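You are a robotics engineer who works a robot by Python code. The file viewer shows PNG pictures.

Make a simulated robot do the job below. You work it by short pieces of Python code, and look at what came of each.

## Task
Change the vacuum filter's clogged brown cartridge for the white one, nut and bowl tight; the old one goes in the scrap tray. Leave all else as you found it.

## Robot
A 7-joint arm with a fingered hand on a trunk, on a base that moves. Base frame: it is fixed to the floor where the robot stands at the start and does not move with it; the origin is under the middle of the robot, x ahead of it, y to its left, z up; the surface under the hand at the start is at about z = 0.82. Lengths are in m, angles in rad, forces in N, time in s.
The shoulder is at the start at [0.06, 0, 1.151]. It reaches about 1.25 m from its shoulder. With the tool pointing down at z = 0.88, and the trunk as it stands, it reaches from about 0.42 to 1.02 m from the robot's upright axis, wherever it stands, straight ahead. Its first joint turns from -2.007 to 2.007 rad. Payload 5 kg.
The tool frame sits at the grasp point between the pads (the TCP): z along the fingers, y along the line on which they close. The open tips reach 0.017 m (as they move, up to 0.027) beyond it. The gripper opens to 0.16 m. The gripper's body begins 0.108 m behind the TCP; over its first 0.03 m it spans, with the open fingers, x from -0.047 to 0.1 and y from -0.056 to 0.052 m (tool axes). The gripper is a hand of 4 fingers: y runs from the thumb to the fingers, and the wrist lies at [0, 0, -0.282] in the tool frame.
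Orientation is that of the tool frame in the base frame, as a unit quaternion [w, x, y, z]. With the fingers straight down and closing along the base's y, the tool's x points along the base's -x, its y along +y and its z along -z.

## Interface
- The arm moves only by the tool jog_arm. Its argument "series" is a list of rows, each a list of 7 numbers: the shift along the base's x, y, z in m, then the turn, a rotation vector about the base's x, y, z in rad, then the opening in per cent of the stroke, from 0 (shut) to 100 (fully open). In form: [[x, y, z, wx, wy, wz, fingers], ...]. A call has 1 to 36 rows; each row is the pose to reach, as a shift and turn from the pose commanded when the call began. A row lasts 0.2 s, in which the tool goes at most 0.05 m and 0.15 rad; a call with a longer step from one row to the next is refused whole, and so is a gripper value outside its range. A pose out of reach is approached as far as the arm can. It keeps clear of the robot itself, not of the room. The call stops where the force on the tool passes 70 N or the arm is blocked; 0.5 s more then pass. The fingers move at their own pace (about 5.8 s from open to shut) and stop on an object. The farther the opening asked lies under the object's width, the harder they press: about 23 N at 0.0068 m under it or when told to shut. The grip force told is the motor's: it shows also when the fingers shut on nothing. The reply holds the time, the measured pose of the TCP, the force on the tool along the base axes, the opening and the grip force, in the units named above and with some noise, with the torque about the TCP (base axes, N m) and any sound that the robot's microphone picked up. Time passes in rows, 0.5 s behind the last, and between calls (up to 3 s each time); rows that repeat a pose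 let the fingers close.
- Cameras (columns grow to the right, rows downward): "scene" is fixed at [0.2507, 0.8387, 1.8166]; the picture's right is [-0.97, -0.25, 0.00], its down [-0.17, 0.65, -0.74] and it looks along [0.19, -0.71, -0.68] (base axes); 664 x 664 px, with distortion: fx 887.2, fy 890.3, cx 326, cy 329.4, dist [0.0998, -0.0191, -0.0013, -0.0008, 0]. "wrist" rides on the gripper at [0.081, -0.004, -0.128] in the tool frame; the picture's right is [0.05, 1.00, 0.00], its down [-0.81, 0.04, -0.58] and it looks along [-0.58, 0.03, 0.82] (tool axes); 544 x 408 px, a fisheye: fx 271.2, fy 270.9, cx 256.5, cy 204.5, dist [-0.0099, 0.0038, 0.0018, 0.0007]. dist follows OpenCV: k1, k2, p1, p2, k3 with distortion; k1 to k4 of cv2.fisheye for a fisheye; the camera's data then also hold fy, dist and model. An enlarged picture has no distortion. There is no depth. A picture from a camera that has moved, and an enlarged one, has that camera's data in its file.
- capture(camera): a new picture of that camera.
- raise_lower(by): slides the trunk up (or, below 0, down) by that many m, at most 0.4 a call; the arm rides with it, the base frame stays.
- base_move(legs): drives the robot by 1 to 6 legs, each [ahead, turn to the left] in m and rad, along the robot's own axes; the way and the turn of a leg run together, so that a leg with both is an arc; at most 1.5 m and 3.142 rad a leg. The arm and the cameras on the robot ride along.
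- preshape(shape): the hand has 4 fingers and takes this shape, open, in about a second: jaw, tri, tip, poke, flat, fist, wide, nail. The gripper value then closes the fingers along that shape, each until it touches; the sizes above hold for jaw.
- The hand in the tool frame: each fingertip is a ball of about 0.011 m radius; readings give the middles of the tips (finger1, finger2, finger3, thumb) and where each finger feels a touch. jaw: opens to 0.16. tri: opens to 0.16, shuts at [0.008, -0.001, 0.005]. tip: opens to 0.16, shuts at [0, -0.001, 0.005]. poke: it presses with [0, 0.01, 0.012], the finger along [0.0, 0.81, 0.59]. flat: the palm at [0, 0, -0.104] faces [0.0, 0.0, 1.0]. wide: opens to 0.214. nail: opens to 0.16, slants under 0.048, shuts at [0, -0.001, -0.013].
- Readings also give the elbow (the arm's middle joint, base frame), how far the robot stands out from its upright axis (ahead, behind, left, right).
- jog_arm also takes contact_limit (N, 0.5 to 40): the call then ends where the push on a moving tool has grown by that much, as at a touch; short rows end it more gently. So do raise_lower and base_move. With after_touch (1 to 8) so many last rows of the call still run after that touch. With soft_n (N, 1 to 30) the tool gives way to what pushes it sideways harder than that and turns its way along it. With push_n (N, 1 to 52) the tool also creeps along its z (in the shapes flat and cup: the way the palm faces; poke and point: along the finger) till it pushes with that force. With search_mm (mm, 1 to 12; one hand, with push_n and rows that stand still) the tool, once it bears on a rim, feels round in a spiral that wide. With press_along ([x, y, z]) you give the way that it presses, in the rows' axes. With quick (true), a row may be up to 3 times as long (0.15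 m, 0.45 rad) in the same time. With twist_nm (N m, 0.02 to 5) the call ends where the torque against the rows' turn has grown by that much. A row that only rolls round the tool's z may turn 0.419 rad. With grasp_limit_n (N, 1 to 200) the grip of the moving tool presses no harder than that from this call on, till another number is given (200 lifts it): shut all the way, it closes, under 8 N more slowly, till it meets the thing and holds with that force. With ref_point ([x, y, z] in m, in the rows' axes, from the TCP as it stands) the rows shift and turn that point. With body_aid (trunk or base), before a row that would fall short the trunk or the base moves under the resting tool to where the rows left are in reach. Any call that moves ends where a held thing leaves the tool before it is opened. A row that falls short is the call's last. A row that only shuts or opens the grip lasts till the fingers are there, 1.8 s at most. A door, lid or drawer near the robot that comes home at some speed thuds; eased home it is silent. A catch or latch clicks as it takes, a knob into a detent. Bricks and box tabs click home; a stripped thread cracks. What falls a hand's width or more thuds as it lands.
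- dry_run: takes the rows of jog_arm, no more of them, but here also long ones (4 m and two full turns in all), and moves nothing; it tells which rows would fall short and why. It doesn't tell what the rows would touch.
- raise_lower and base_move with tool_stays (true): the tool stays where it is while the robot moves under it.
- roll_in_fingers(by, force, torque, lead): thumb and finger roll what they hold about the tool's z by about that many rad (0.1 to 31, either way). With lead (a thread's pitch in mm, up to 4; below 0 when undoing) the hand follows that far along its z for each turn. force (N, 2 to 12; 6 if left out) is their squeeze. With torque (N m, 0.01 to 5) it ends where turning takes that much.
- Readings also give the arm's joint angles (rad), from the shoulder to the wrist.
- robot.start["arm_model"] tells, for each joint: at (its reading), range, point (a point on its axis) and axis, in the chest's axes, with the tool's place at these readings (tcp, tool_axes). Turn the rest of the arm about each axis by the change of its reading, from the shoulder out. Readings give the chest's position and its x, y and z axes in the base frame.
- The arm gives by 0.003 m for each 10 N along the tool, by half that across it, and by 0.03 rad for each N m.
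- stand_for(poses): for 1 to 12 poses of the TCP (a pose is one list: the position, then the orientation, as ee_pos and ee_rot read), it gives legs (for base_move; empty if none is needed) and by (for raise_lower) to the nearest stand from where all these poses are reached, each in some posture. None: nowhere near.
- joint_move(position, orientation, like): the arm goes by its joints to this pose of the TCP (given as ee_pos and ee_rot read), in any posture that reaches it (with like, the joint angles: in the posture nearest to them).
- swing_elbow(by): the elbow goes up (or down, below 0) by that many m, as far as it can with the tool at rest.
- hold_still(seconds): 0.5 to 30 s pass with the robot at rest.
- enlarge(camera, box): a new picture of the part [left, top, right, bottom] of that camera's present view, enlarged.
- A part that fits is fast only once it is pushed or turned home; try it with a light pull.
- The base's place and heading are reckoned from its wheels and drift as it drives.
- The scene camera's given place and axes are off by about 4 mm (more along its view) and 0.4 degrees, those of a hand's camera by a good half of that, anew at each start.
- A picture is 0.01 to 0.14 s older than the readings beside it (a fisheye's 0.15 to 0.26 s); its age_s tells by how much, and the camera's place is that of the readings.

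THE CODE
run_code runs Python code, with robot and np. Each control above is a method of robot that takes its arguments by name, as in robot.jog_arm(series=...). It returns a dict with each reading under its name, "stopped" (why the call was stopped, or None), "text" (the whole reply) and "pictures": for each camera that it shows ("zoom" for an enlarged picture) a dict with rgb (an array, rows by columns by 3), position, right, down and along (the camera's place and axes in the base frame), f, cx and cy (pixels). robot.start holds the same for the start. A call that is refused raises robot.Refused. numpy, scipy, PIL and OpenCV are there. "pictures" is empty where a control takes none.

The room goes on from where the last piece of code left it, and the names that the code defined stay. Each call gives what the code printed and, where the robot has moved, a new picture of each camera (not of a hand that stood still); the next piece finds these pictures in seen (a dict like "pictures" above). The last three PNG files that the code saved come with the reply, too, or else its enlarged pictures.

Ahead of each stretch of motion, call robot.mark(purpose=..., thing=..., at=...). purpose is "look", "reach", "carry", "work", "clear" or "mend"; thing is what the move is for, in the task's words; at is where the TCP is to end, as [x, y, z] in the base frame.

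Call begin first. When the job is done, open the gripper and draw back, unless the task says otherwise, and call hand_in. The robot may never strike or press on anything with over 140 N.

Request:
begin()

```text
The code runs in /workdir/runs/start0.
time_s: 0.0
ee_pos: [0.4353, -0.4676, 1.073]
ee_rot: [0.0, 0.001, 1.0, -0.001]
ft_force: [0.3, -0.4, -0.3]
ft_torque: [0.01, 0.01, -0.02]
finger_gap: 0.1599
grip_force: 0.0
shape: jaw
fingertips: [[0.0306, 0.0901, 0.0068], [0.0004, 0.089, 0.0069], [-0.0301, 0.0908, 0.0067], [-0.0006, -0.0917, 0.0039]]
joint angles: [1.306, 0.384, 0.506, 1.89, -0.229, 0.925, -2.264]
elbow: [0.1405, -0.2065, 1.5999]
trunk travel left (down, up): [-0.506, 0.484]
robot x, y, heading: [-0.0037, 0.0031, 0.001]
stands out: [0.503, 0.31, 0.35, 0.576]
chest position: [-0.0003, 0.0001, 1.1506]
chest axes: [[1.0, 0.0, 0.0], [0.0, 1.0, 0.0001], [0.0, -0.0001, 1.0]]
at 0 s; pictures: scene, wrist
```

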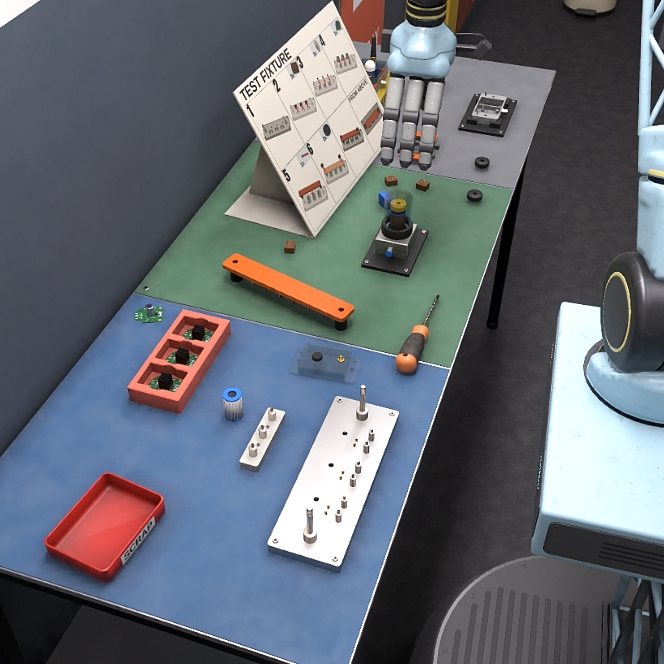

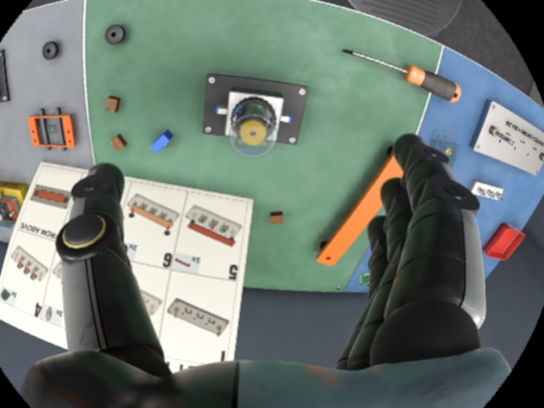

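```python
print(robot.start.keys())
print(robot.start['arm_model'])
for k,v in robot.start['pictures'].items():
    print(k,{a:b for a,b in v.items() if a!='rgb'})
z1=robot.enlarge(camera='scene',box=[345,170,455,280])
z2=robot.enlarge(camera='wrist',box=[195,60,315,170])
z3=robot.enlarge(camera='scene',box=[180,350,290,460])
print(z1['text']); print({a:b for a,b in z1['pictures']['zoom'].items() if a!='rgb'})
```

```text
dict_keys(['stopped', 'text', 'time_s', 'ee_pos', 'ee_rot', 'ft_force', 'ft_torque', 'finger_gap', 'grip_force', 'shape', 'fingertips', 'joint angles', 'elbow', 'trunk travel left (down, up)', 'robot x, y, heading', 'stands out', 'chest position', 'chest axes', 'pictures', 'arm_model'])
{'at': [1.30586, 0.38397, 0.50527, 1.88984, -0.22829, 0.92433, -2.26317], 'range': [[-1.95477, 1.95477], [-0.31416, 2.70526], [-2.56563, 2.56563], [0.03491, 2.56563], [-2.86234, 2.86234], [-2.00713, 2.00713], [-3.00197, 3.00197]], 'point': [[0.06, 0.0001, -0.0999], [0.06, 0.0001, 0.0001], [0.0746, -0.054, 0.1389], [0.1382, -0.2086, 0.4488], [0.2421, -0.3075, 0.3936], [0.4347, -0.4672, 0.205], [0.4347, -0.4672, 0.135]], 'axis': [[0.0, -0.0001, -1.0], [0.9651, 0.2618, 0.0], [0.098, -0.3614, 0.9273], [0.727, 0.6623, 0.1813], [0.6146, -0.5098, -0.602], [0.6388, 0.7694, 0.0006], [0.0008, 0.0001, -1.0]], 'slides': [False, False, False, False, False, False, False], 'tcp': [0.4349, -0.4672, -0.0767], 'tool_axes': [[-1.0, 0.0004, -0.0008], [0.0004, 1.0, 0.0001], [0.0008, 0.0001, -1.0]]}
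scene {'position': array([0.2507, 0.8387, 1.8166]), 'right': array([-0.9675, -0.2529,  0.    ]), 'down': array([-0.1708,  0.6534, -0.7375]), 'along': array([ 0.1865, -0.7136, -0.6753]), 'f': 887.2, 'cx': 326.0, 'cy': 329.4, 'fy': 890.3, 'dist': array([ 0.0998, -0.0191, -0.0013, -0.0008,  0.    ]), 'model': 'radial', 'age_s': 0.069}
wrist {'position': array([ 0.3537, -0.4726,  1.2025]), 'right': array([-4.990e-02,  9.988e-01,  7.000e-04]), 'down': array([0.8146, 0.0403, 0.5786]), 'along': array([ 0.5779,  0.0295, -0.8156]), 'f': 271.2, 'cx': 256.5, 'cy': 204.5, 'fy': 270.9, 'dist': array([-0.0099,  0.0038,  0.0018,  0.0007]), 'model': 'fisheye', 'age_s': 0.231}
6.05 times; it has an f, cx and cy of its own
{'position': array([0.2507, 0.8387, 1.8166]), 'right': array([-0.9675, -0.2529,  0.    ]), 'down': array([-0.1708,  0.6534, -0.7375]), 'along': array([ 0.1865, -0.7136, -0.6753]), 'f': 5369.6, 'cx': -114.9, 'cy': 959.3, 'age_s': 0.069}
at 0 s; pictures: 002_zoom.png, 003_zoom.png, 004_zoom.png
```

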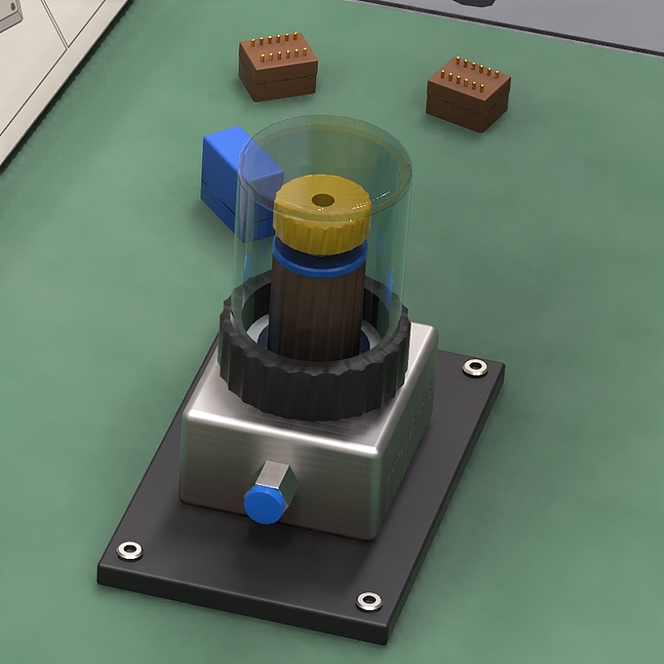

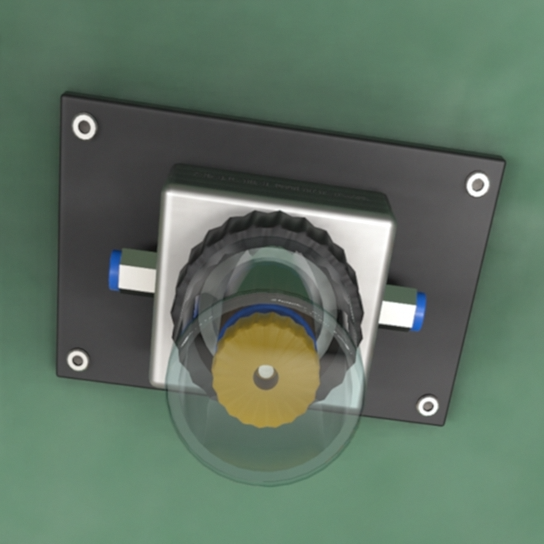

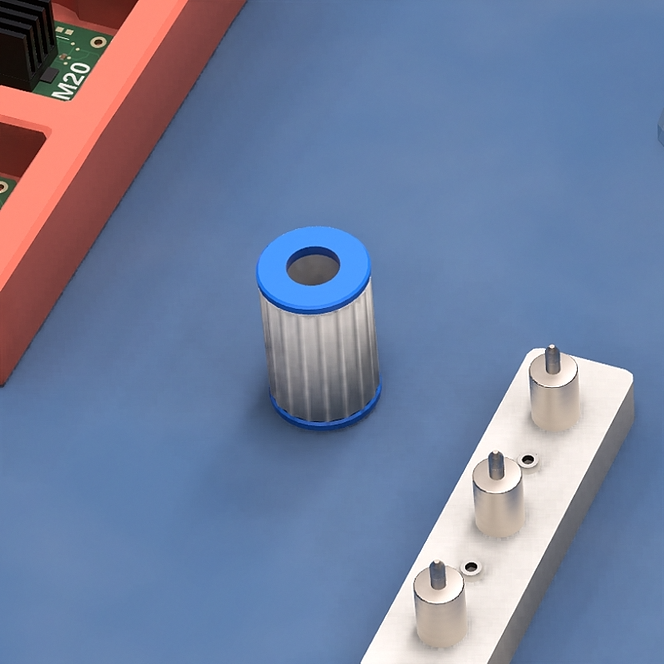

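```python
import cv2
from PIL import Image, ImageDraw
from scipy.spatial.transform import Rotation as R
def ray(p,u,v):
    fx=p['f']; fy=p.get('fy',fx)
    K=np.array([[fx,0,p['cx']],[0,fy,p['cy']],[0,0,1.]])
    pt=np.array([[[u,v]]],float)
    if p.get('model')=='fisheye':
        x,y=cv2.fisheye.undistortPoints(pt,K,np.array(p['dist'],float)).ravel()
    elif 'dist' in p:
        x,y=cv2.undistortPoints(pt,K,np.array(p['dist'],float)).ravel()
    else:
        x,y=(u-p['cx'])/fx,(v-p['cy'])/fy
    d=x*np.array(p['right'])+y*np.array(p['down'])+np.array(p['along'])
    return np.array(p['position']),d/np.linalg.norm(d)
def onz(p,u,v,z):
    o,d=ray(p,u,v); return o+d*(z-o[2])/d[2]
def tri(*obs):
    A=np.zeros((3,3));b=np.zeros(3);rs=[]
    for p,u,v in obs:
        o,d=ray(p,u,v);M=np.eye(3)-np.outer(d,d);A+=M;b+=M@o;rs.append((o,M))
    x=np.linalg.solve(A,b)
    return x,[np.linalg.norm(M@(x-o)) for o,M in rs]
def proj(p,X):
    X=np.atleast_2d(X)-np.array(p['position'])
    c=np.stack([X@np.array(p['right']),X@np.array(p['down']),X@np.array(p['along'])],1)
    fx=p['f']; fy=p.get('fy',fx)
    K=np.array([[fx,0,p['cx']],[0,fy,p['cy']],[0,0,1.]])
    if p.get('model')=='fisheye':
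        return cv2.fisheye.projectPoints(c[None].astype(float),np.zeros(3),np.zeros(3),K,np.array(p['dist'],float))[0].reshape(-1,2)
    return cv2.projectPoints(c.astype(float),np.zeros(3),np.zeros(3),K,np.array(p.get('dist',np.zeros(5)),float))[0].reshape(-1,2)
np.set_printoptions(precision=4,suppress=True)
S0=robot.start['pictures']['scene'];W0=robot.start['pictures']['wrist']
Z1=z1['pictures']['zoom'];Z2=z2['pictures']['zoom'];Z3=z3['pictures']['zoom']
print({a:b for a,b in Z2.items() if a!='rgb'})
print('nut top',tri((Z1,323,199),(Z2,265,376)))
print('bowl top',tri((Z1,324,167),(Z2,267,390)))
for a,b in [((475,367),(84,126)),((369,600),(478,185)),((129,550),(428,406))]:
    print('screw',tri((Z1,*a),(Z2,*b)))
for a,b in [((505,362),(62,95)),((387,629),(506,160)),((98,567),(443,426))]:
    print('corner',tri((Z1,*a),(Z2,*b)))
print('white bottom',onz(Z3,325,393,0.82), 'top',[onz(Z3,314,265,z) for z in (0.85,0.86,0.87)])
z4=robot.enlarge(camera='wrist',box=[400,130,540,280])
z5=robot.enlarge(camera='scene',box=[30,450,180,600])
z6=robot.enlarge(camera='scene',box=[260,140,520,400])
```

```text
{'position': array([ 0.3537, -0.4726,  1.2025]), 'right': array([-0.0499,  0.9988,  0.0007]), 'down': array([0.8146, 0.0403, 0.5786]), 'along': array([ 0.5779,  0.0295, -0.8156]), 'f': 1086.1, 'cx': 278.9, 'cy': 669.7, 'age_s': 0.231}
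nut top (array([ 0.46  , -0.4708,  0.9126]), [np.float64(0.0005593759029696932), np.float64(0.0005593759029695753)])
bowl top (array([ 0.4599, -0.4702,  0.9241]), [np.float64(0.00022033724725026567), np.float64(0.0002203372472504604)])
screw (array([ 0.417 , -0.5321,  0.8156]), [np.float64(0.0006205002426833112), np.float64(0.0006205002426833479)])
screw (array([ 0.4269, -0.4033,  0.82  ]), [np.float64(0.00010056322907159003), np.float64(0.00010056322907163868)])
screw (array([ 0.5022, -0.4097,  0.8196]), [np.float64(0.0009411553278832485), np.float64(0.0009411553278831745)])
corner (array([ 0.4086, -0.5388,  0.8144]), [np.float64(0.0006003903791833708), np.float64(0.0006003903791834058)])
corner (array([ 0.4196, -0.3948,  0.8171]), [np.float64(0.00021720851941668445), np.float64(0.00021720851941676823)])
corner (array([ 0.5103, -0.4027,  0.8171]), [np.float64(0.0012761407405473847), np.float64(0.001276140740547382)])
white bottom [0.6117 0.0045 0.82  ] top [array([ 0.6173, -0.0098,  0.85  ]), array([ 0.6135, -0.0011,  0.86  ]), array([0.6097, 0.0077, 0.87  ])]
at 0 s; pictures: 005_zoom.png, 006_zoom.png, 007_zoom.png
```

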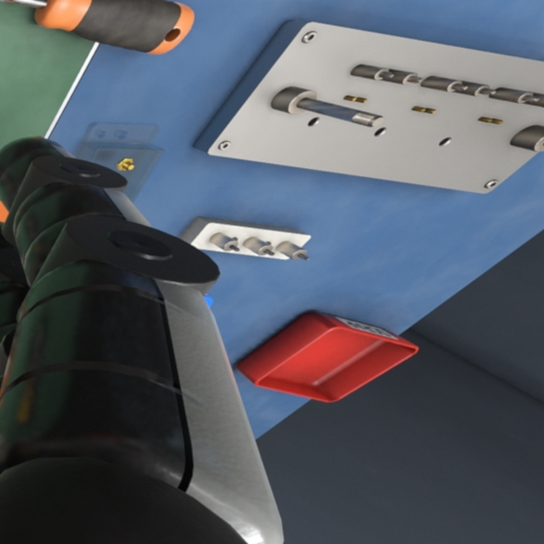

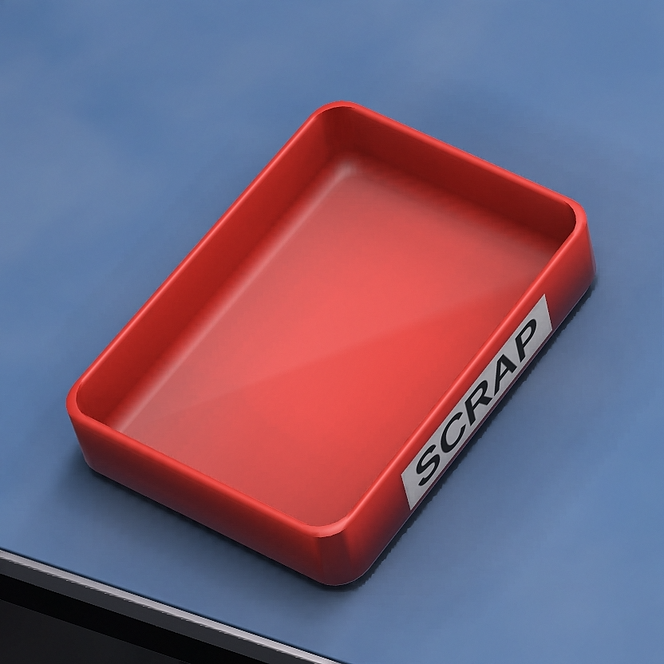

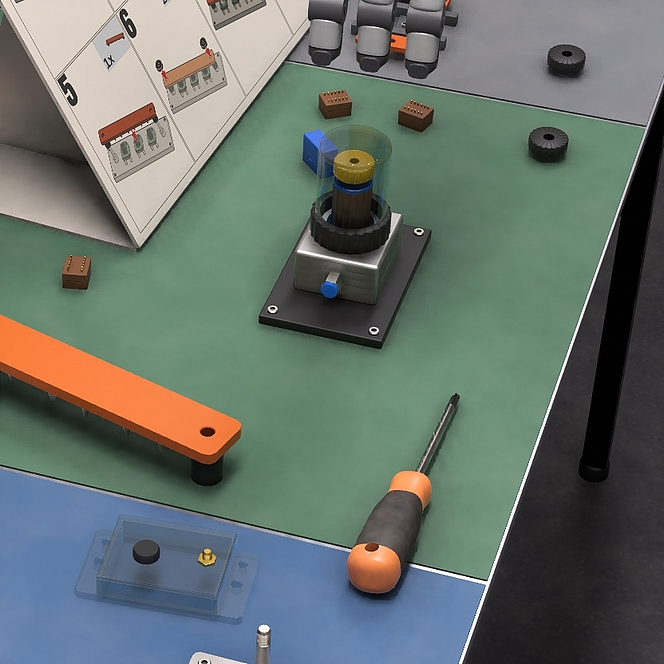

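```python
# top view of the table from the scene picture
def topview(p,x0,x1,y0,y1,z,res=0.001):
    xs=np.arange(x1,x0,-res);ys=np.arange(y1,y0,-res)
    X,Y=np.meshgrid(xs,ys,indexing='ij')
    uv=proj(p,np.stack([X.ravel(),Y.ravel(),np.full(X.size,z)],1)).astype(np.float32).reshape(*X.shape,2)
    im=cv2.remap(np.ascontiguousarray(p['rgb']),uv[...,0],uv[...,1],cv2.INTER_CUBIC)
    for x in np.arange(np.ceil(x0*10)/10,x1,0.1):
        r=int((x1-x)/res);cv2.line(im,(0,r),(im.shape[1],r),(255,255,0),1);cv2.putText(im,'%.1f'%x,(2,r-2),0,0.4,(255,255,0))
    for y in np.arange(np.ceil(y0*10)/10,y1,0.1):
        c=int((y1-y)/res);cv2.line(im,(c,0),(c,im.shape[0]),(255,255,0),1);cv2.putText(im,'%.1f'%y,(c+2,12),0,0.4,(255,255,0))
    return im
Image.fromarray(topview(S0,0.3,0.9,-0.8,0.4,0.812)).save('top.png')
def circ(c,r,z,n=90):
    t=np.linspace(0,2*np.pi,n);return np.stack([c[0]+r*np.cos(t),c[1]+r*np.sin(t),np.full(n,z)],1)
def overlay(p,curves,name=None,scale=1):
    im=np.ascontiguousarray(p['rgb']).copy()
    if scale!=1: im=cv2.resize(im,None,fx=scale,fy=scale,interpolation=cv2.INTER_CUBIC)
    for c in curves:
        uv=(proj(p,c)+0.5)*scale-0.5
        for q in uv: cv2.circle(im,(int(round(q[0]*16)),int(round(q[1]*16))),12,(255,0,0),-1,cv2.LINE_AA,4)
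    if name: Image.fromarray(im).save(name)
    return im
C=np.array([0.46,-0.4705])
cs=[circ(C,0.0255,0.924),circ(C,0.0145,0.9126,40),circ(C,0.0145,0.902,40),circ(C,0.014,0.894,40),circ(C,0.0285,0.868),circ(C,0.0285,0.851)]
a=overlay(Z1,cs,'o1.png',1.5);b=overlay(Z2,cs,'o2.png',1.5)
print(robot.dry_run(series=[[0.025,-0.003,-0.1,0,0,-2.5,100],[0.025,-0.003,-0.2,0,0,-5.0,100]])['text'])
```

```text
every row is in reach
fingertips at the last pose, as now bent (base frame): [[0.365, -0.474, 0.867], [0.374, -0.445, 0.867], [0.382, -0.416, 0.867], [0.548, -0.496, 0.87]]
at 0 s; pictures: scene, wrist, top.png, o1.png, o2.png
```

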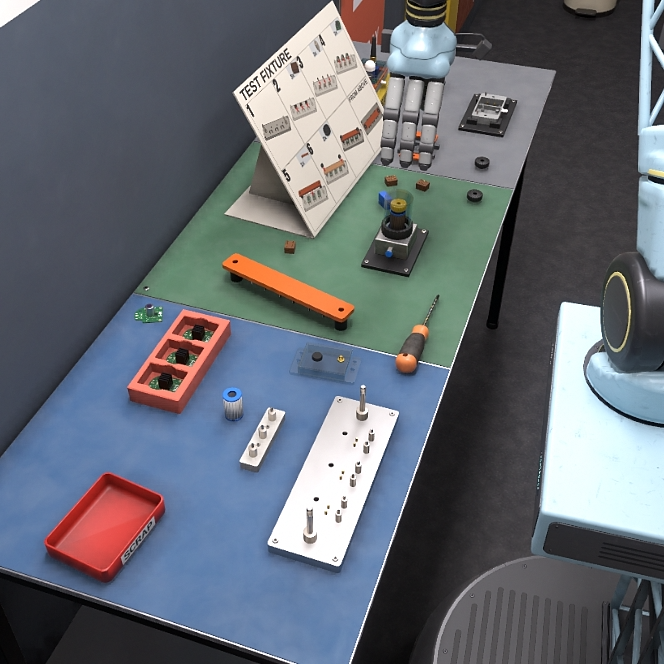

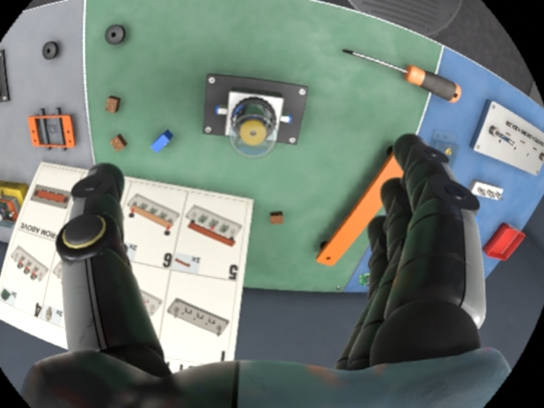

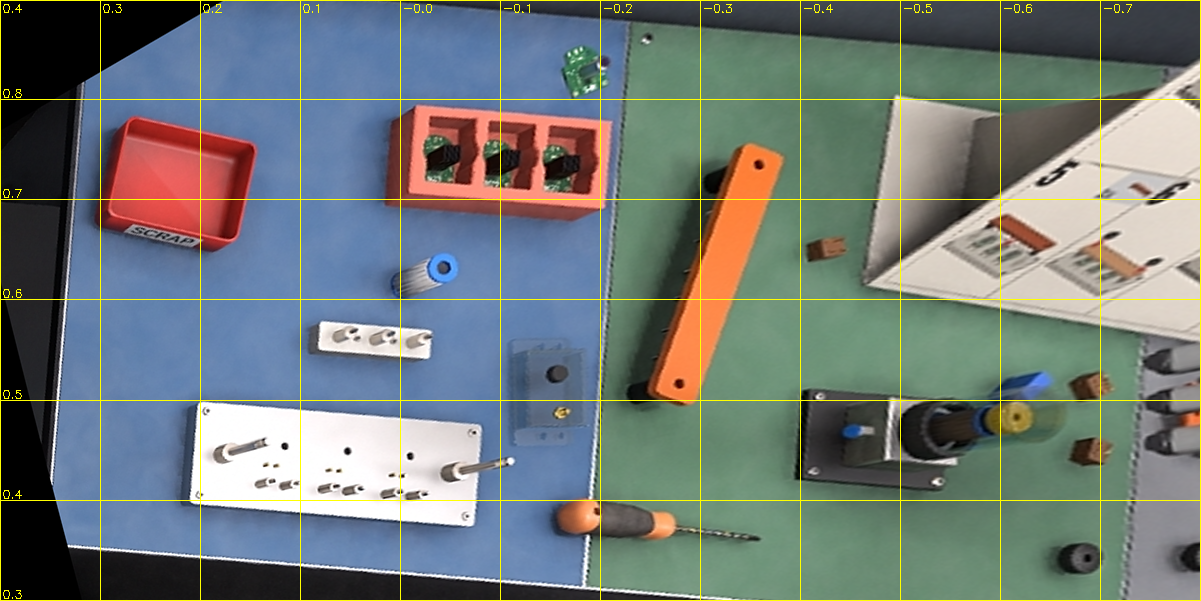

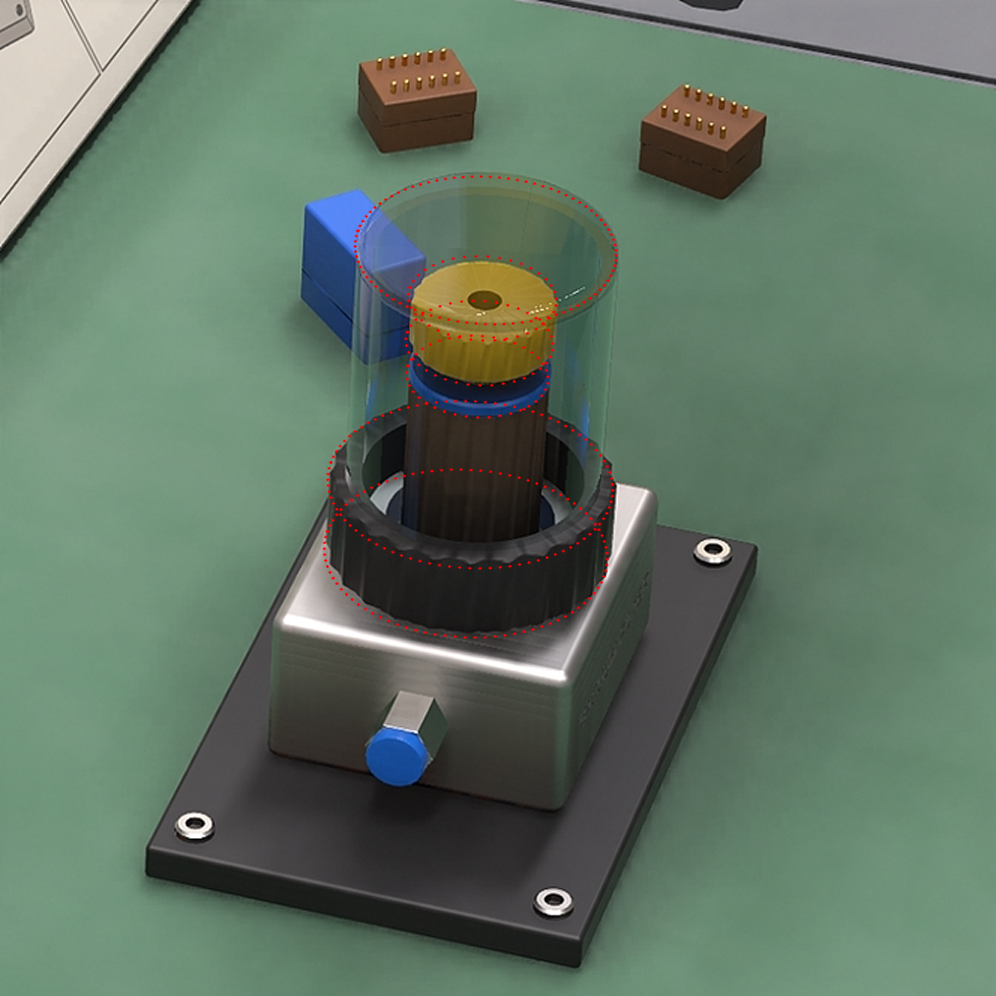

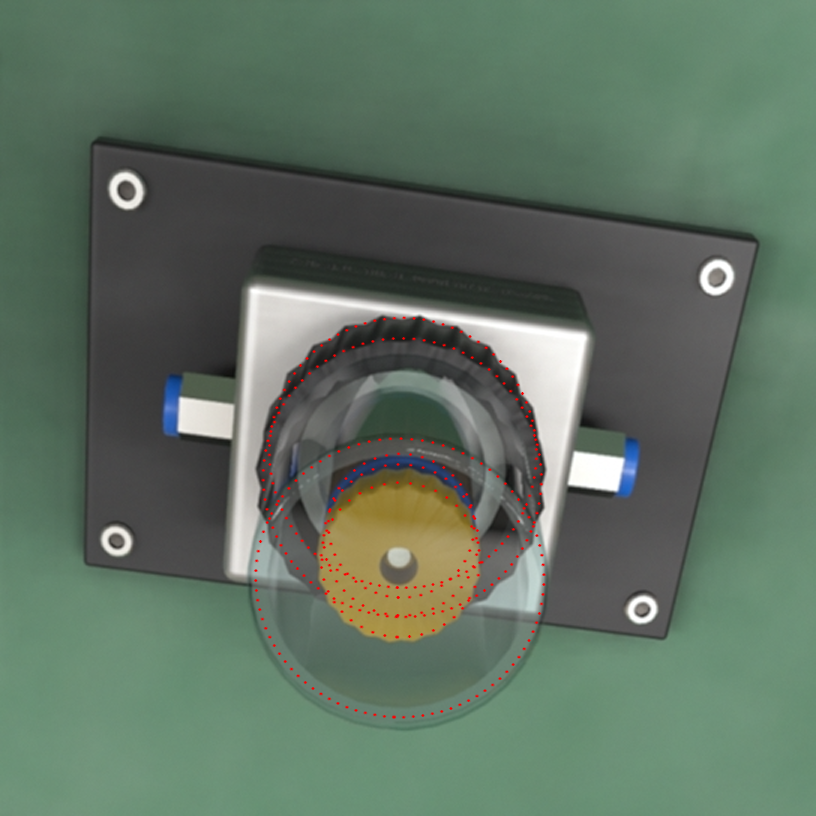

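```python
R0=R.from_quat([0,1,0,0])
def rot_of(r):
    q=r['ee_rot'];return R.from_quat([q[1],q[2],q[3],q[0]])
def yaw_tilt(r):
    M=(rot_of(r)*R0.inv()).as_matrix()
    return np.arctan2(M[1,0]-M[0,1],M[0,0]+M[1,1]),np.array([-M[1,2],M[0,2]])
log=[]
def show(r,tips=False):
    log.append(r)
    y,t=yaw_tilt(r)
    print('t',r['time_s'],'pos',r['ee_pos'],'yaw %.3f'%y,'tilt',t,'F',r['ft_force'],'T',r['ft_torque'],'gap',r['finger_gap'],'gf',r['grip_force'],'q',r['joint angles'],'stopped',r['stopped'])
    if tips: print(r['text'])
def ease(n,ramp=3):
    v=np.array([min(1,(i+1)/(ramp+1),(n-i)/(ramp+1)) for i in range(n)],float)
    return np.cumsum(v)/v.sum()
def rows_line(d,dyaw,g0,g1=None,vmax=0.03,wmax=0.145,ramp=2,tilt=(0,0)):
    d=np.array(d,float);g1=g0 if g1 is None else g1
    for n in range(1,200):
        s=ease(n,ramp);m=np.diff(np.r_[0,s]).max()
        if m*np.linalg.norm(d)<=vmax and m*abs(dyaw)<=wmax:break
    out=[]
    for a in s:
        if tilt[0] or tilt[1]:
            rv=(R.from_rotvec([tilt[0]*a,tilt[1]*a,0])*R.from_rotvec([0,0,dyaw*a])).as_rotvec()
        else: rv=[0,0,dyaw*a]
        out.append([*map(float,d*a),*map(float,rv),float(g0+(g1-g0)*a)])
    return out
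cmd=np.array([0.4351,-0.4674,1.0733]);cyaw=0.
views=[dict(r=robot.start,W=W0,Z=[Z2],cmd=cmd.copy(),yaw=0.)]
robot.mark(purpose='reach',thing='filter bowl',at=[0.46,-0.4705,0.89])
tgt=np.array([0.452,-0.470,1.01])
rows=rows_line(tgt-cmd,-2.6,100,75)
r=robot.jog_arm(series=rows);cmd=tgt;cyaw=-2.6
show(r,True)
def zoom_at(cam,P,X,half):
    u,v=proj(P,np.array(X,float))[0]
    Wd,H=(544,408) if cam=='wrist' else (664,664)
    u=min(max(u,half),Wd-half);v=min(max(v,half),H-half)
    return robot.enlarge(camera=cam,box=[int(u-half),int(v-half),int(u-half)+2*half,int(v-half)+2*half])['pictures']['zoom']
c=robot.capture(camera='wrist');print(c.keys())
W1=c['pictures']['wrist']
Z11=zoom_at('wrist',W1,[0.46,-0.47,0.85],75)
views.append(dict(r=r,W=W1,Z=[Z11],cmd=cmd.copy(),yaw=cyaw))
```

```text
t 4.5 pos [0.4518, -0.4698, 1.011] yaw -2.605 tilt [0.0028 0.0049] F [0.6, -0.3, 0.2] T [0.03, 0.0, -0.02] gap 0.1195 gf 0.1 q [0.815, 0.443, -0.075, 1.901, 0.044, 0.803, 0.12] stopped None
time_s: 4.5
ee_pos: [0.4518, -0.4698, 1.011]
ee_rot: [-0.002, 0.964, 0.265, -0.002]
ft_force: [0.6, -0.3, 0.2]
ft_torque: [0.03, 0.0, -0.02]
finger_gap: 0.1195
grip_force: 0.1
shape: jaw
fingertips: [[0.0297, 0.07, 0.0063], [0.0, 0.0707, 0.0062], [-0.0304, 0.0711, 0.0059], [-0.0006, -0.0725, 0.0044]]
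joint angles: [0.815, 0.443, -0.075, 1.901, 0.044, 0.803, 0.12]
elbow: [0.2303, -0.1871, 1.5814]
joints allow a turn about the tool's z of: [3.84, -4.014]
trunk travel left (down, up): [-0.506, 0.484]
robot x, y, heading: [-0.0037, 0.0031, 0.001]
stands out: [0.547, 0.31, 0.35, 0.571]
chest position: [-0.0002, 0.0001, 1.1507]
chest axes: [[1.0, 0.0, -0.0001], [0.0, 1.0, 0.0002], [0.0001, -0.0002, 1.0]]
dict_keys(['stopped', 'text', 'taken', 'pictures'])
at 4 s; pictures: scene, wrist, 012_zoom.png
```

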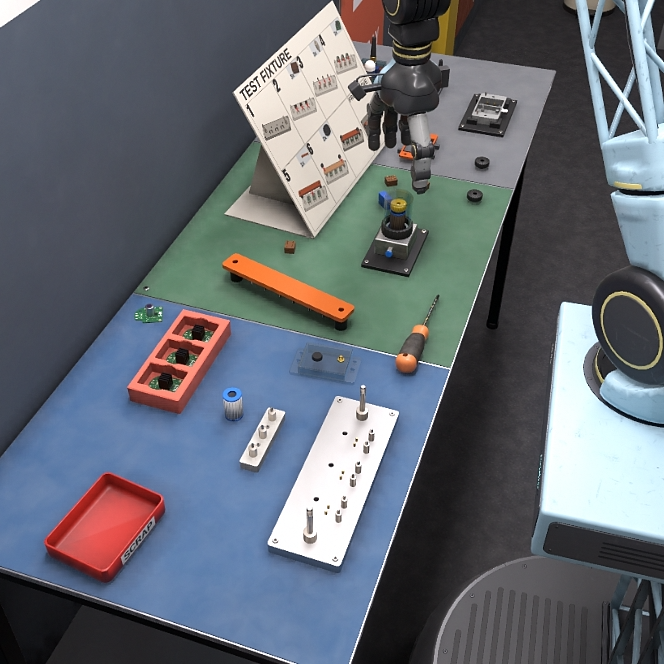

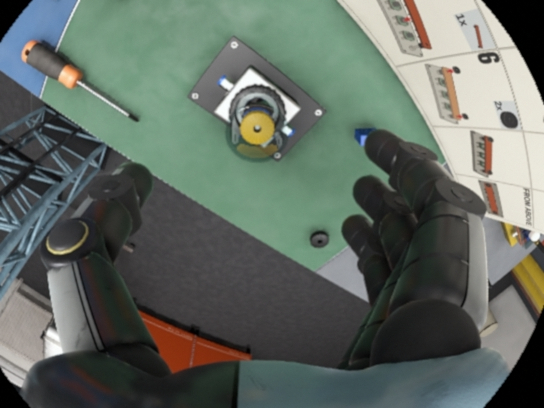

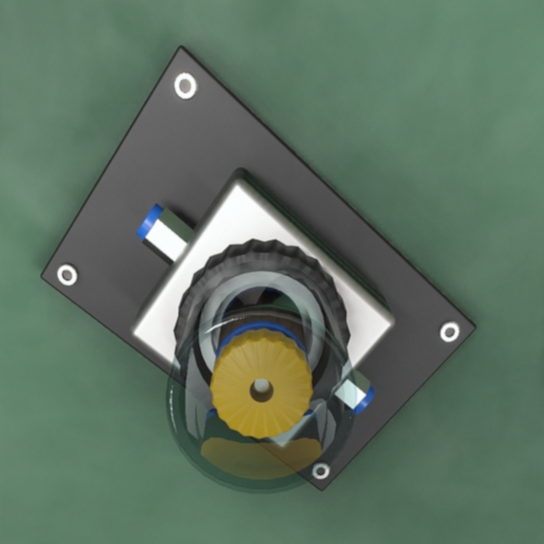

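```python
print('nut top',tri((Z11,261,389),(Z2,265,376)))
for a,b in [((321,470),(84,126)),((66,274),(478,185)),((185,85),(428,406)),((449,331),(77,360))]:
    print('screw',tri((Z11,*a),(Z2,*b)))
tgt=np.array([0.46,-0.4705,0.955])
rows=rows_line(tgt-cmd,-2.6,75,52)
r=robot.jog_arm(series=rows);cmd=tgt;cyaw=-5.2
show(r,True)
W2=robot.capture(camera='wrist')['pictures']['wrist']
Z21=zoom_at('wrist',W2,[0.46,-0.47,0.86],90)
views.append(dict(r=r,W=W2,Z=[Z21],cmd=cmd.copy(),yaw=cyaw))
Zs=zoom_at('scene',S0,[0.46,-0.47,0.93],70)
```

```text
nut top (array([ 0.4566, -0.4696,  0.9222]), [np.float64(0.0013464906225462985), np.float64(0.0013464906225462542)])
screw (array([ 0.414 , -0.529 ,  0.8278]), [np.float64(0.0013007401865466485), np.float64(0.0013007401865465782)])
screw (array([ 0.4249, -0.4034,  0.8285]), [np.float64(0.0014030464397588925), np.float64(0.0014030464397588728)])
screw (array([ 0.4996, -0.4101,  0.8283]), [np.float64(0.0011335098485363625), np.float64(0.0011335098485363217)])
screw (array([ 0.4886, -0.5353,  0.8281]), [np.float64(0.0013589105736576594), np.float64(0.0013589105736575174)])
t 8.9 pos [0.4591, -0.4713, 0.9563] yaw 1.078 tilt [ 0.001  -0.0017] F [-0.8, -0.2, 0.1] T [-0.01, 0.0, 0.01] gap 0.0846 gf 0.1 q [0.363, 0.618, -0.653, 1.916, 0.525, 0.782, 2.323] stopped None
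time_s: 8.9
ee_pos: [0.4591, -0.4713, 0.9563]
ee_rot: [0.001, -0.513, 0.858, 0.0]
ft_force: [-0.8, -0.2, 0.1]
ft_torque: [-0.01, 0.0, 0.01]
finger_gap: 0.0846
grip_force: 0.1
shape: jaw
fingertips: [[0.0308, 0.0535, 0.0055], [0.0004, 0.0531, 0.006], [-0.0308, 0.0537, 0.006], [0.0002, -0.0545, 0.0034]]
joint angles: [0.363, 0.618, -0.653, 1.916, 0.525, 0.782, 2.323]
elbow: [0.3449, -0.1375, 1.5399]
joints allow a turn about the tool's z of: [1.222, -6.283]
trunk travel left (down, up): [-0.506, 0.484]
robot x, y, heading: [-0.0037, 0.0031, 0.001]
stands out: [0.551, 0.31, 0.35, 0.572]
chest position: [-0.0, 0.0002, 1.1505]
chest axes: [[1.0, 0.0, -0.0003], [0.0, 1.0, 0.0], [0.0003, 0.0, 1.0]]
at 9 s; pictures: scene, wrist, 016_zoom.png, 017_zoom.png
```

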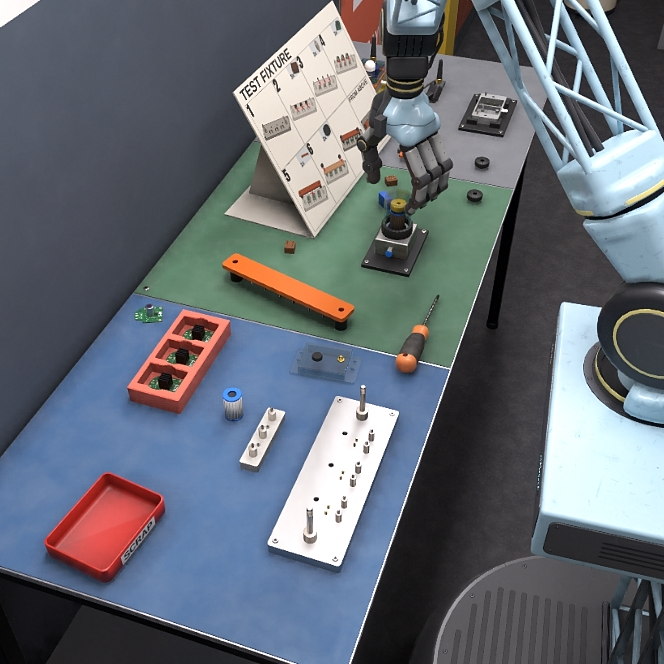

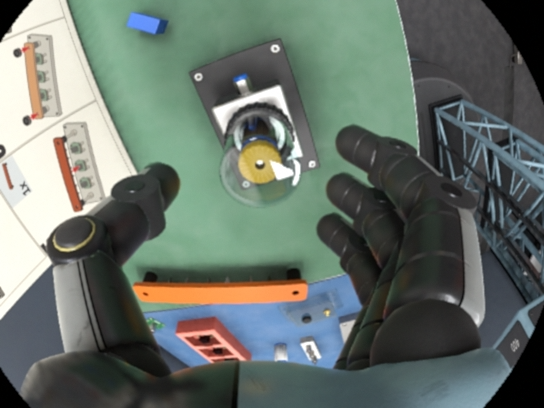

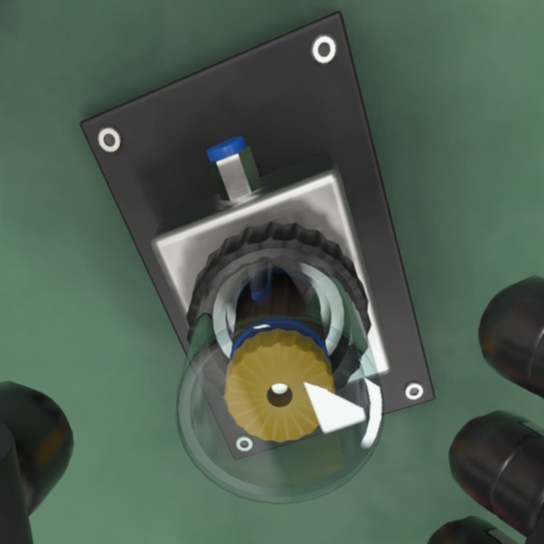

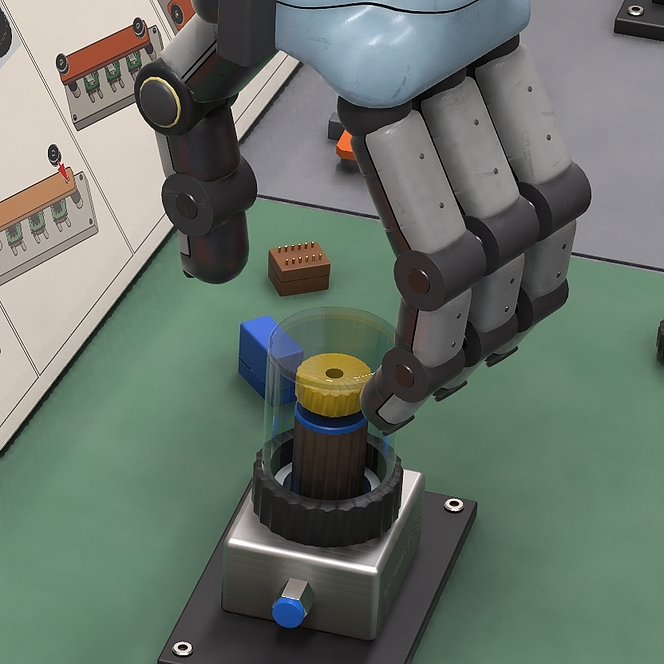

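```python
from scipy.optimize import least_squares
def ringc(p,u,v,h=17):
    g=p['rgb'][int(v)-h:int(v)+h+1,int(u)-h:int(u)+h+1].astype(float).min(2)
    g=cv2.resize(g,None,fx=4,fy=4,interpolation=cv2.INTER_CUBIC)
    m=(g>(g.max()+np.median(g))/2).astype(np.uint8)
    cs,_=cv2.findContours(m,cv2.RETR_EXTERNAL,cv2.CHAIN_APPROX_NONE)
    c=max(cs,key=cv2.contourArea);e=cv2.fitEllipse(c)
    return (e[0][0]+.5)/4-.5+int(u)-h,(e[0][1]+.5)/4-.5+int(v)-h
obs=[] # (view index or 's', picture, name,u,v, sigma px)
for vi,P,d in [(0,Z2,dict(A=(84,126),B=(478,185),C=(428,406),D=(77,360))),(1,Z11,dict(A=(321,470),B=(66,274),C=(185,85),D=(449,331))),(2,Z21,dict(A=(323,48),B=(413,391),C=(244,443),D=(109,139)))]:
    for k,uv in d.items():
        q=ringc(P,*uv);print(vi,k,uv,np.round(q,1));obs.append((vi,P,k,*q,0.6))
obs+=[(0,Z2,'N',265.3,376.3,1),(1,Z11,'N',261,389.5,1),(2,Z21,'N',279.5,394.5,1)]
obs+=[('s',Z1,'N',322.7,199.3,1),('s',Z1,'A',475,366.5,1),('s',Z1,'B',368.7,600,1),('s',Z1,'C',129.3,549.3,1)]
def corr(P,dx,dw,ex=np.zeros(3),ew=np.zeros(3),tcp=None):
    Q=dict(P);M=np.stack([P['right'],P['down'],P['along']],1)
    U,_,Vt=np.linalg.svd(M);M=U@Vt
    pos=np.array(P['position'])+M@dx;M=M@R.from_rotvec(dw).as_matrix()
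    if tcp is not None:
        E=R.from_rotvec(ew).as_matrix();pos=tcp+E@(pos-tcp)+ex;M=E@M
    Q.update(position=pos,right=M[:,0],down=M[:,1],along=M[:,2]);return Q
for v in views:
    Rm=rot_of(v['r']).as_matrix()
    for P in [v['W']]+v['Z']:
        print(Rm.T@(P['position']-np.array(v['r']['ee_pos'])),Rm.T@P['right'],Rm.T@P['along'],P['position'])
ims=[cv2.resize(v['W']['rgb'],None,fx=2,fy=2,interpolation=cv2.INTER_CUBIC) for v in views]
for i,im in enumerate(ims): Image.fromarray(im).save('w%d.png'%i)
```

```text
0 A (84, 126) [ 83.7 126.6]
0 B (478, 185) [477.6 184.5]
0 C (428, 406) [427.7 406. ]
0 D (77, 360) [ 77.2 360.3]
1 A (321, 470) [320.9 471.3]
1 B (66, 274) [ 66.5 274.7]
1 C (185, 85) [184.8  85.4]
1 D (449, 331) [449.3 331.8]
2 A (323, 48) [323.7  49. ]
2 B (413, 391) [413.7 391.1]
2 C (244, 443) [243.9 443.6]
2 D (109, 139) [108.8 139.5]
[ 0.0816 -0.0054 -0.1295] [ 0.0519  0.9987 -0.0027] [-0.5778  0.0323  0.8155] [ 0.3537 -0.4726  1.2025]
[ 0.0816 -0.0054 -0.1295] [ 0.0519  0.9987 -0.0027] [-0.5778  0.0323  0.8155] [ 0.3537 -0.4726  1.2025]
[ 0.0803 -0.0032 -0.129 ] [0.0533 0.9986 0.0002] [-0.5753  0.0305  0.8173] [ 0.5198 -0.4264  1.1398]
[ 0.0803 -0.0032 -0.129 ] [0.0533 0.9986 0.0002] [-0.5753  0.0305  0.8173] [ 0.5198 -0.4264  1.1398]
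[ 0.0802 -0.0049 -0.1274] [0.0527 0.9986 0.001 ] [-0.5769  0.0297  0.8163] [ 0.4252 -0.5444  1.0836]
[ 0.0802 -0.0049 -0.1274] [0.0527 0.9986 0.001 ] [-0.5769  0.0297  0.8163] [ 0.4252 -0.5444  1.0836]
at 9 s; pictures: w0.png, w1.png, w2.png
```

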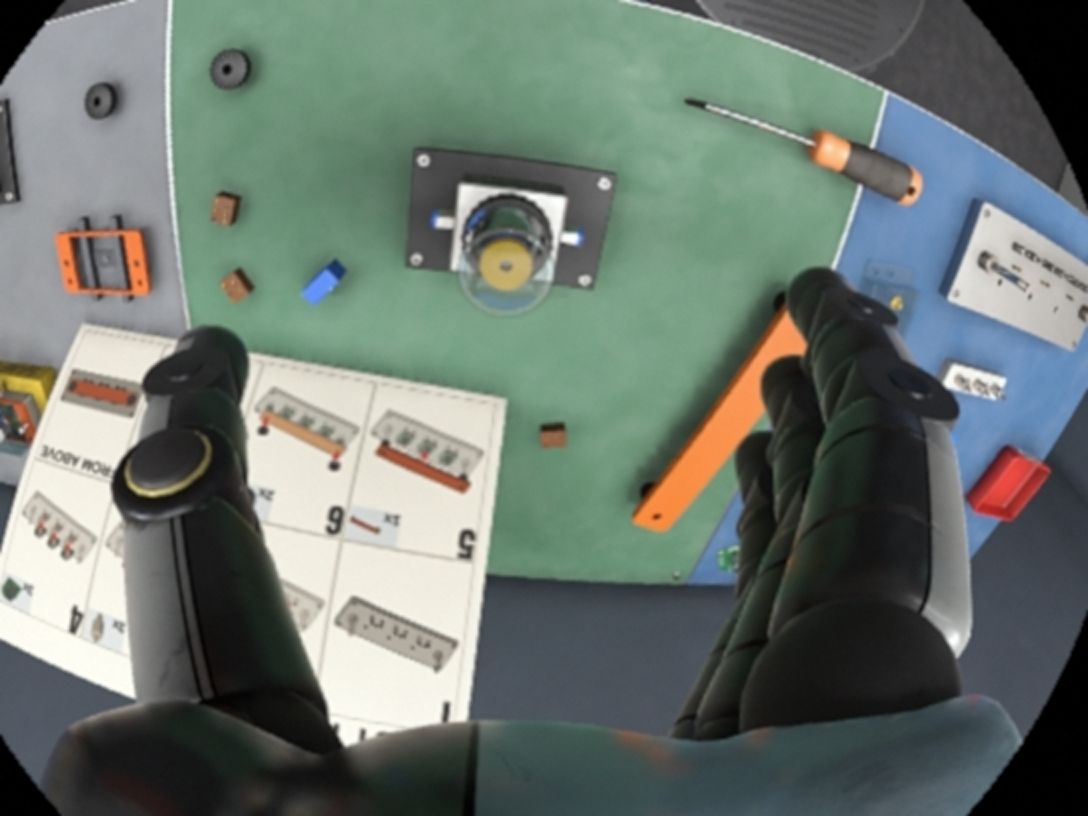

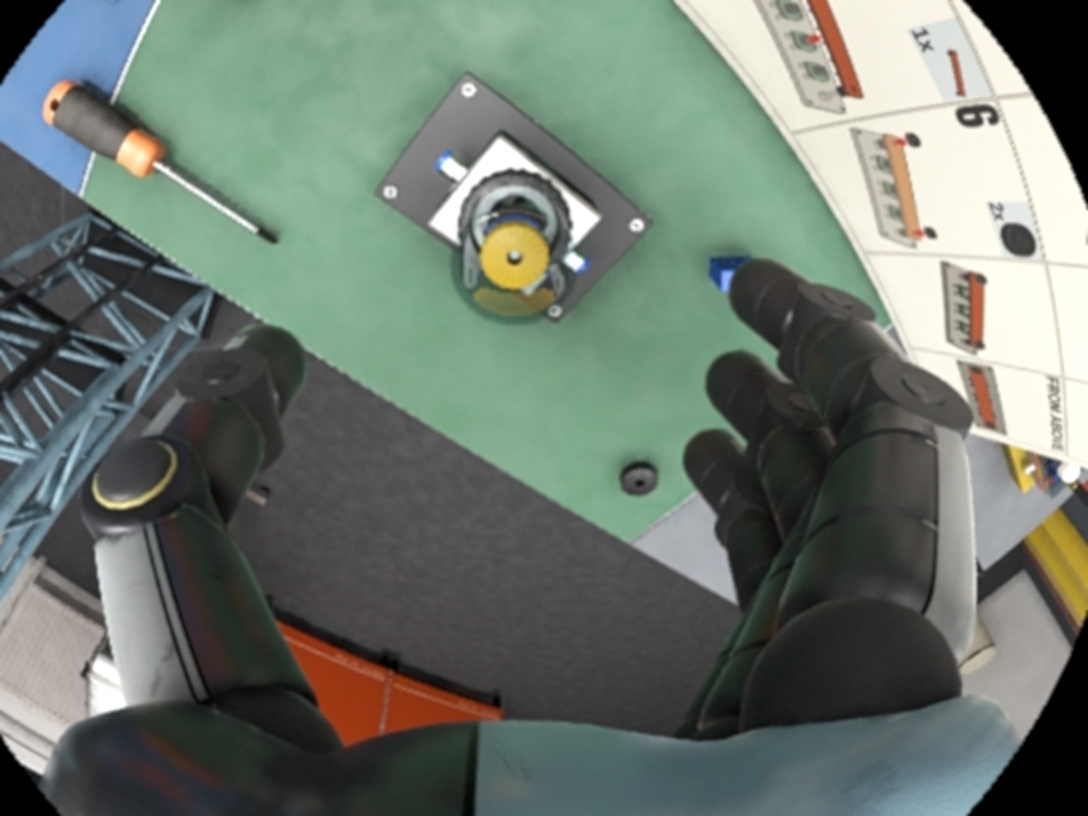

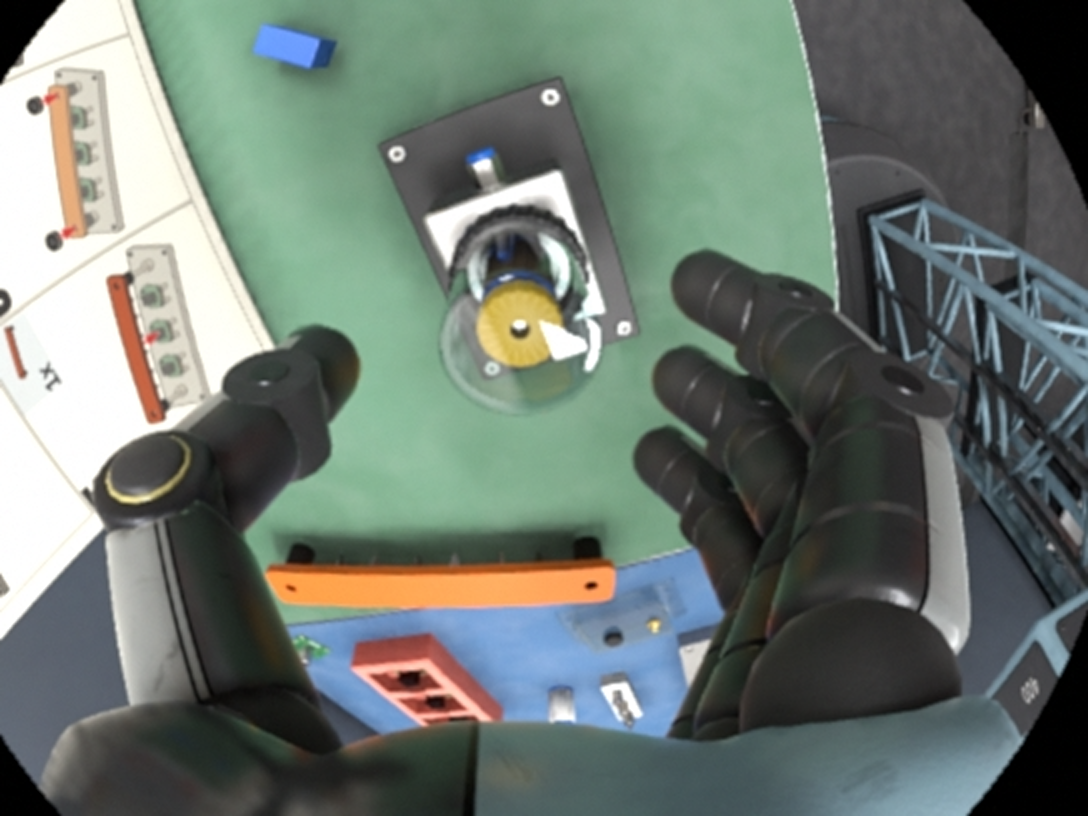

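```python
Z6=z6['pictures']['zoom']
h=lambda u,v:((u+.5)/2-.5,(v+.5)/2-.5)
obs2=obs+[(0,W0,'K',*h(227,69.5),.6),(1,W1,'K',*h(639,479),.6),('s',Z6,'K',548,137,1.),
 (0,W0,'O1',*h(657,517),.6),(2,W2,'O1',*h(291,587),.6),('s',S0,'O1',235,262,.7),
 (2,W2,'O2',*h(591,585),.6),('s',Z6,'O2',208,431,1),
 (0,W0,'T',*h(686,102),1),(1,W1,'T',*h(277,241),1),('s',Z6,'T',457,394,2)]
def bundle(obs,nv,sp=0.0003,sw=0.001):
    names=sorted({o[2] for o in obs})
    X0=[tri(*[(o[1],o[3],o[4]) for o in obs if o[2]==n])[0] for n in names]
    x0=np.r_[np.zeros(12+6*nv),np.ravel(X0)]
    def f(x):
        pts=dict(zip(names,x[12+6*nv:].reshape(-1,3)));res=[]
        for vi,P,n,u,v,s in obs:
            if vi=='s':Q=corr(P,x[6:9],x[9:12])
            else:
                e=x[12+6*vi:18+6*vi];Q=corr(P,x[0:3],x[3:6],e[:3],e[3:],np.array(views[vi]['r']['ee_pos']))
            res+=list((proj(Q,pts[n])[0]-[u,v])/s)
        res+=list(x[0:3]/0.0025)+list(x[3:6]/0.004)+list(x[6:9]/[0.004,0.004,0.008])+list(x[9:12]/0.007)
        for i in range(nv):res+=list(x[12+6*i:15+6*i]/sp)+list(x[15+6*i:18+6*i]/sw)
        m=np.mean([pts[k] for k in 'ABCD'],0)
        res+=[(pts[k][2]-m[2])/0.0001 for k in 'ABCD']+list((pts['N'][:2]-m[:2])/0.0002)
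        return np.array(res)
    s=least_squares(f,x0,x_scale=0.001)
    cov=np.linalg.inv(s.jac.T@s.jac);sd=np.sqrt(np.diag(cov))
    print('cost',2*s.cost,len(s.fun)-len(x0));print('wrist',s.x[:6],sd[:6]);print('scene',s.x[6:12],sd[6:12]);print(s.x[12:12+6*nv].reshape(-1,6))
    pts=dict(zip(names,s.x[12+6*nv:].reshape(-1,3)))
    for n,d in zip(names,sd[12+6*nv:].reshape(-1,3)):print(n,pts[n],d)
    return s.x,pts
cal,pts=bundle(obs2,3)
cw=lambda P:corr(P,cal[0:3],cal[3:6]);csn=lambda P:corr(P,cal[6:9],cal[9:12])
for i in range(3):
    P=robot.capture(camera='wrist')['pictures']['wrist'];print(P['position'],P['along'])
Rm=rot_of(r).as_matrix()
def sphere_outline(P,c,rad,n=50):
    d=c-P['position'];d/=np.linalg.norm(d);a=np.cross(d,[0.3,0.5,0.1]);a/=np.linalg.norm(a);b=np.cross(d,a)
    t=np.linspace(0,2*np.pi,n);return c+rad*(np.outer(np.cos(t),a)+np.outer(np.sin(t),b))
overlay(cw(W2),[sphere_outline(cw(W2),np.array(r['ee_pos'])+Rm@np.array(t),0.011) for t in r['fingertips']]+[circ(pts['N'],0.026,pts['N'][2]+0.0125)],'o1.png',2);
```

```text
cost 44.376977787613015 39
wrist [ 0.0007 -0.0001  0.0006 -0.0005  0.0032 -0.0035] [0.0005 0.0015 0.002  0.0018 0.0021 0.0026]
scene [-0.0021 -0.0009 -0.0043  0.0048  0.0023  0.0042] [0.0034 0.0034 0.0063 0.0024 0.0021 0.0029]
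[[ 0.0001  0.0001 -0.0001  0.0004  0.     -0.002 ]
 [-0.      0.      0.0001 -0.0001  0.0002 -0.0001]
 [-0.0001 -0.0001 -0.     -0.0003 -0.0003  0.0024]]
A [ 0.4146 -0.5282  0.8304] [0.0003 0.0004 0.0028]
B [ 0.4251 -0.4039  0.8304] [0.0003 0.0004 0.0028]
C [ 0.4993 -0.4103  0.8304] [0.0003 0.0004 0.0028]
D [ 0.4888 -0.5345  0.8303] [0.0004 0.0004 0.0028]
K [ 0.338  -0.6687  0.8337] [0.0009 0.0016 0.0033]
N [ 0.4569 -0.4693  0.924 ] [0.0002 0.0002 0.0026]
O1 [ 0.7167 -0.3172  0.857 ] [0.0015 0.0013 0.003 ]
O2 [ 0.5054 -0.2397  0.8581] [0.0008 0.0013 0.0028]
T [ 0.3588 -0.3536  0.8265] [0.001  0.0011 0.0031]
[ 0.4252 -0.5444  1.0836] [ 0.2483  0.5231 -0.8153]
[ 0.4252 -0.5444  1.0836] [ 0.2483  0.5231 -0.8153]
[ 0.4252 -0.5444  1.0836] [ 0.2483  0.5231 -0.8153]
at 9 s; pictures: o1.png
```

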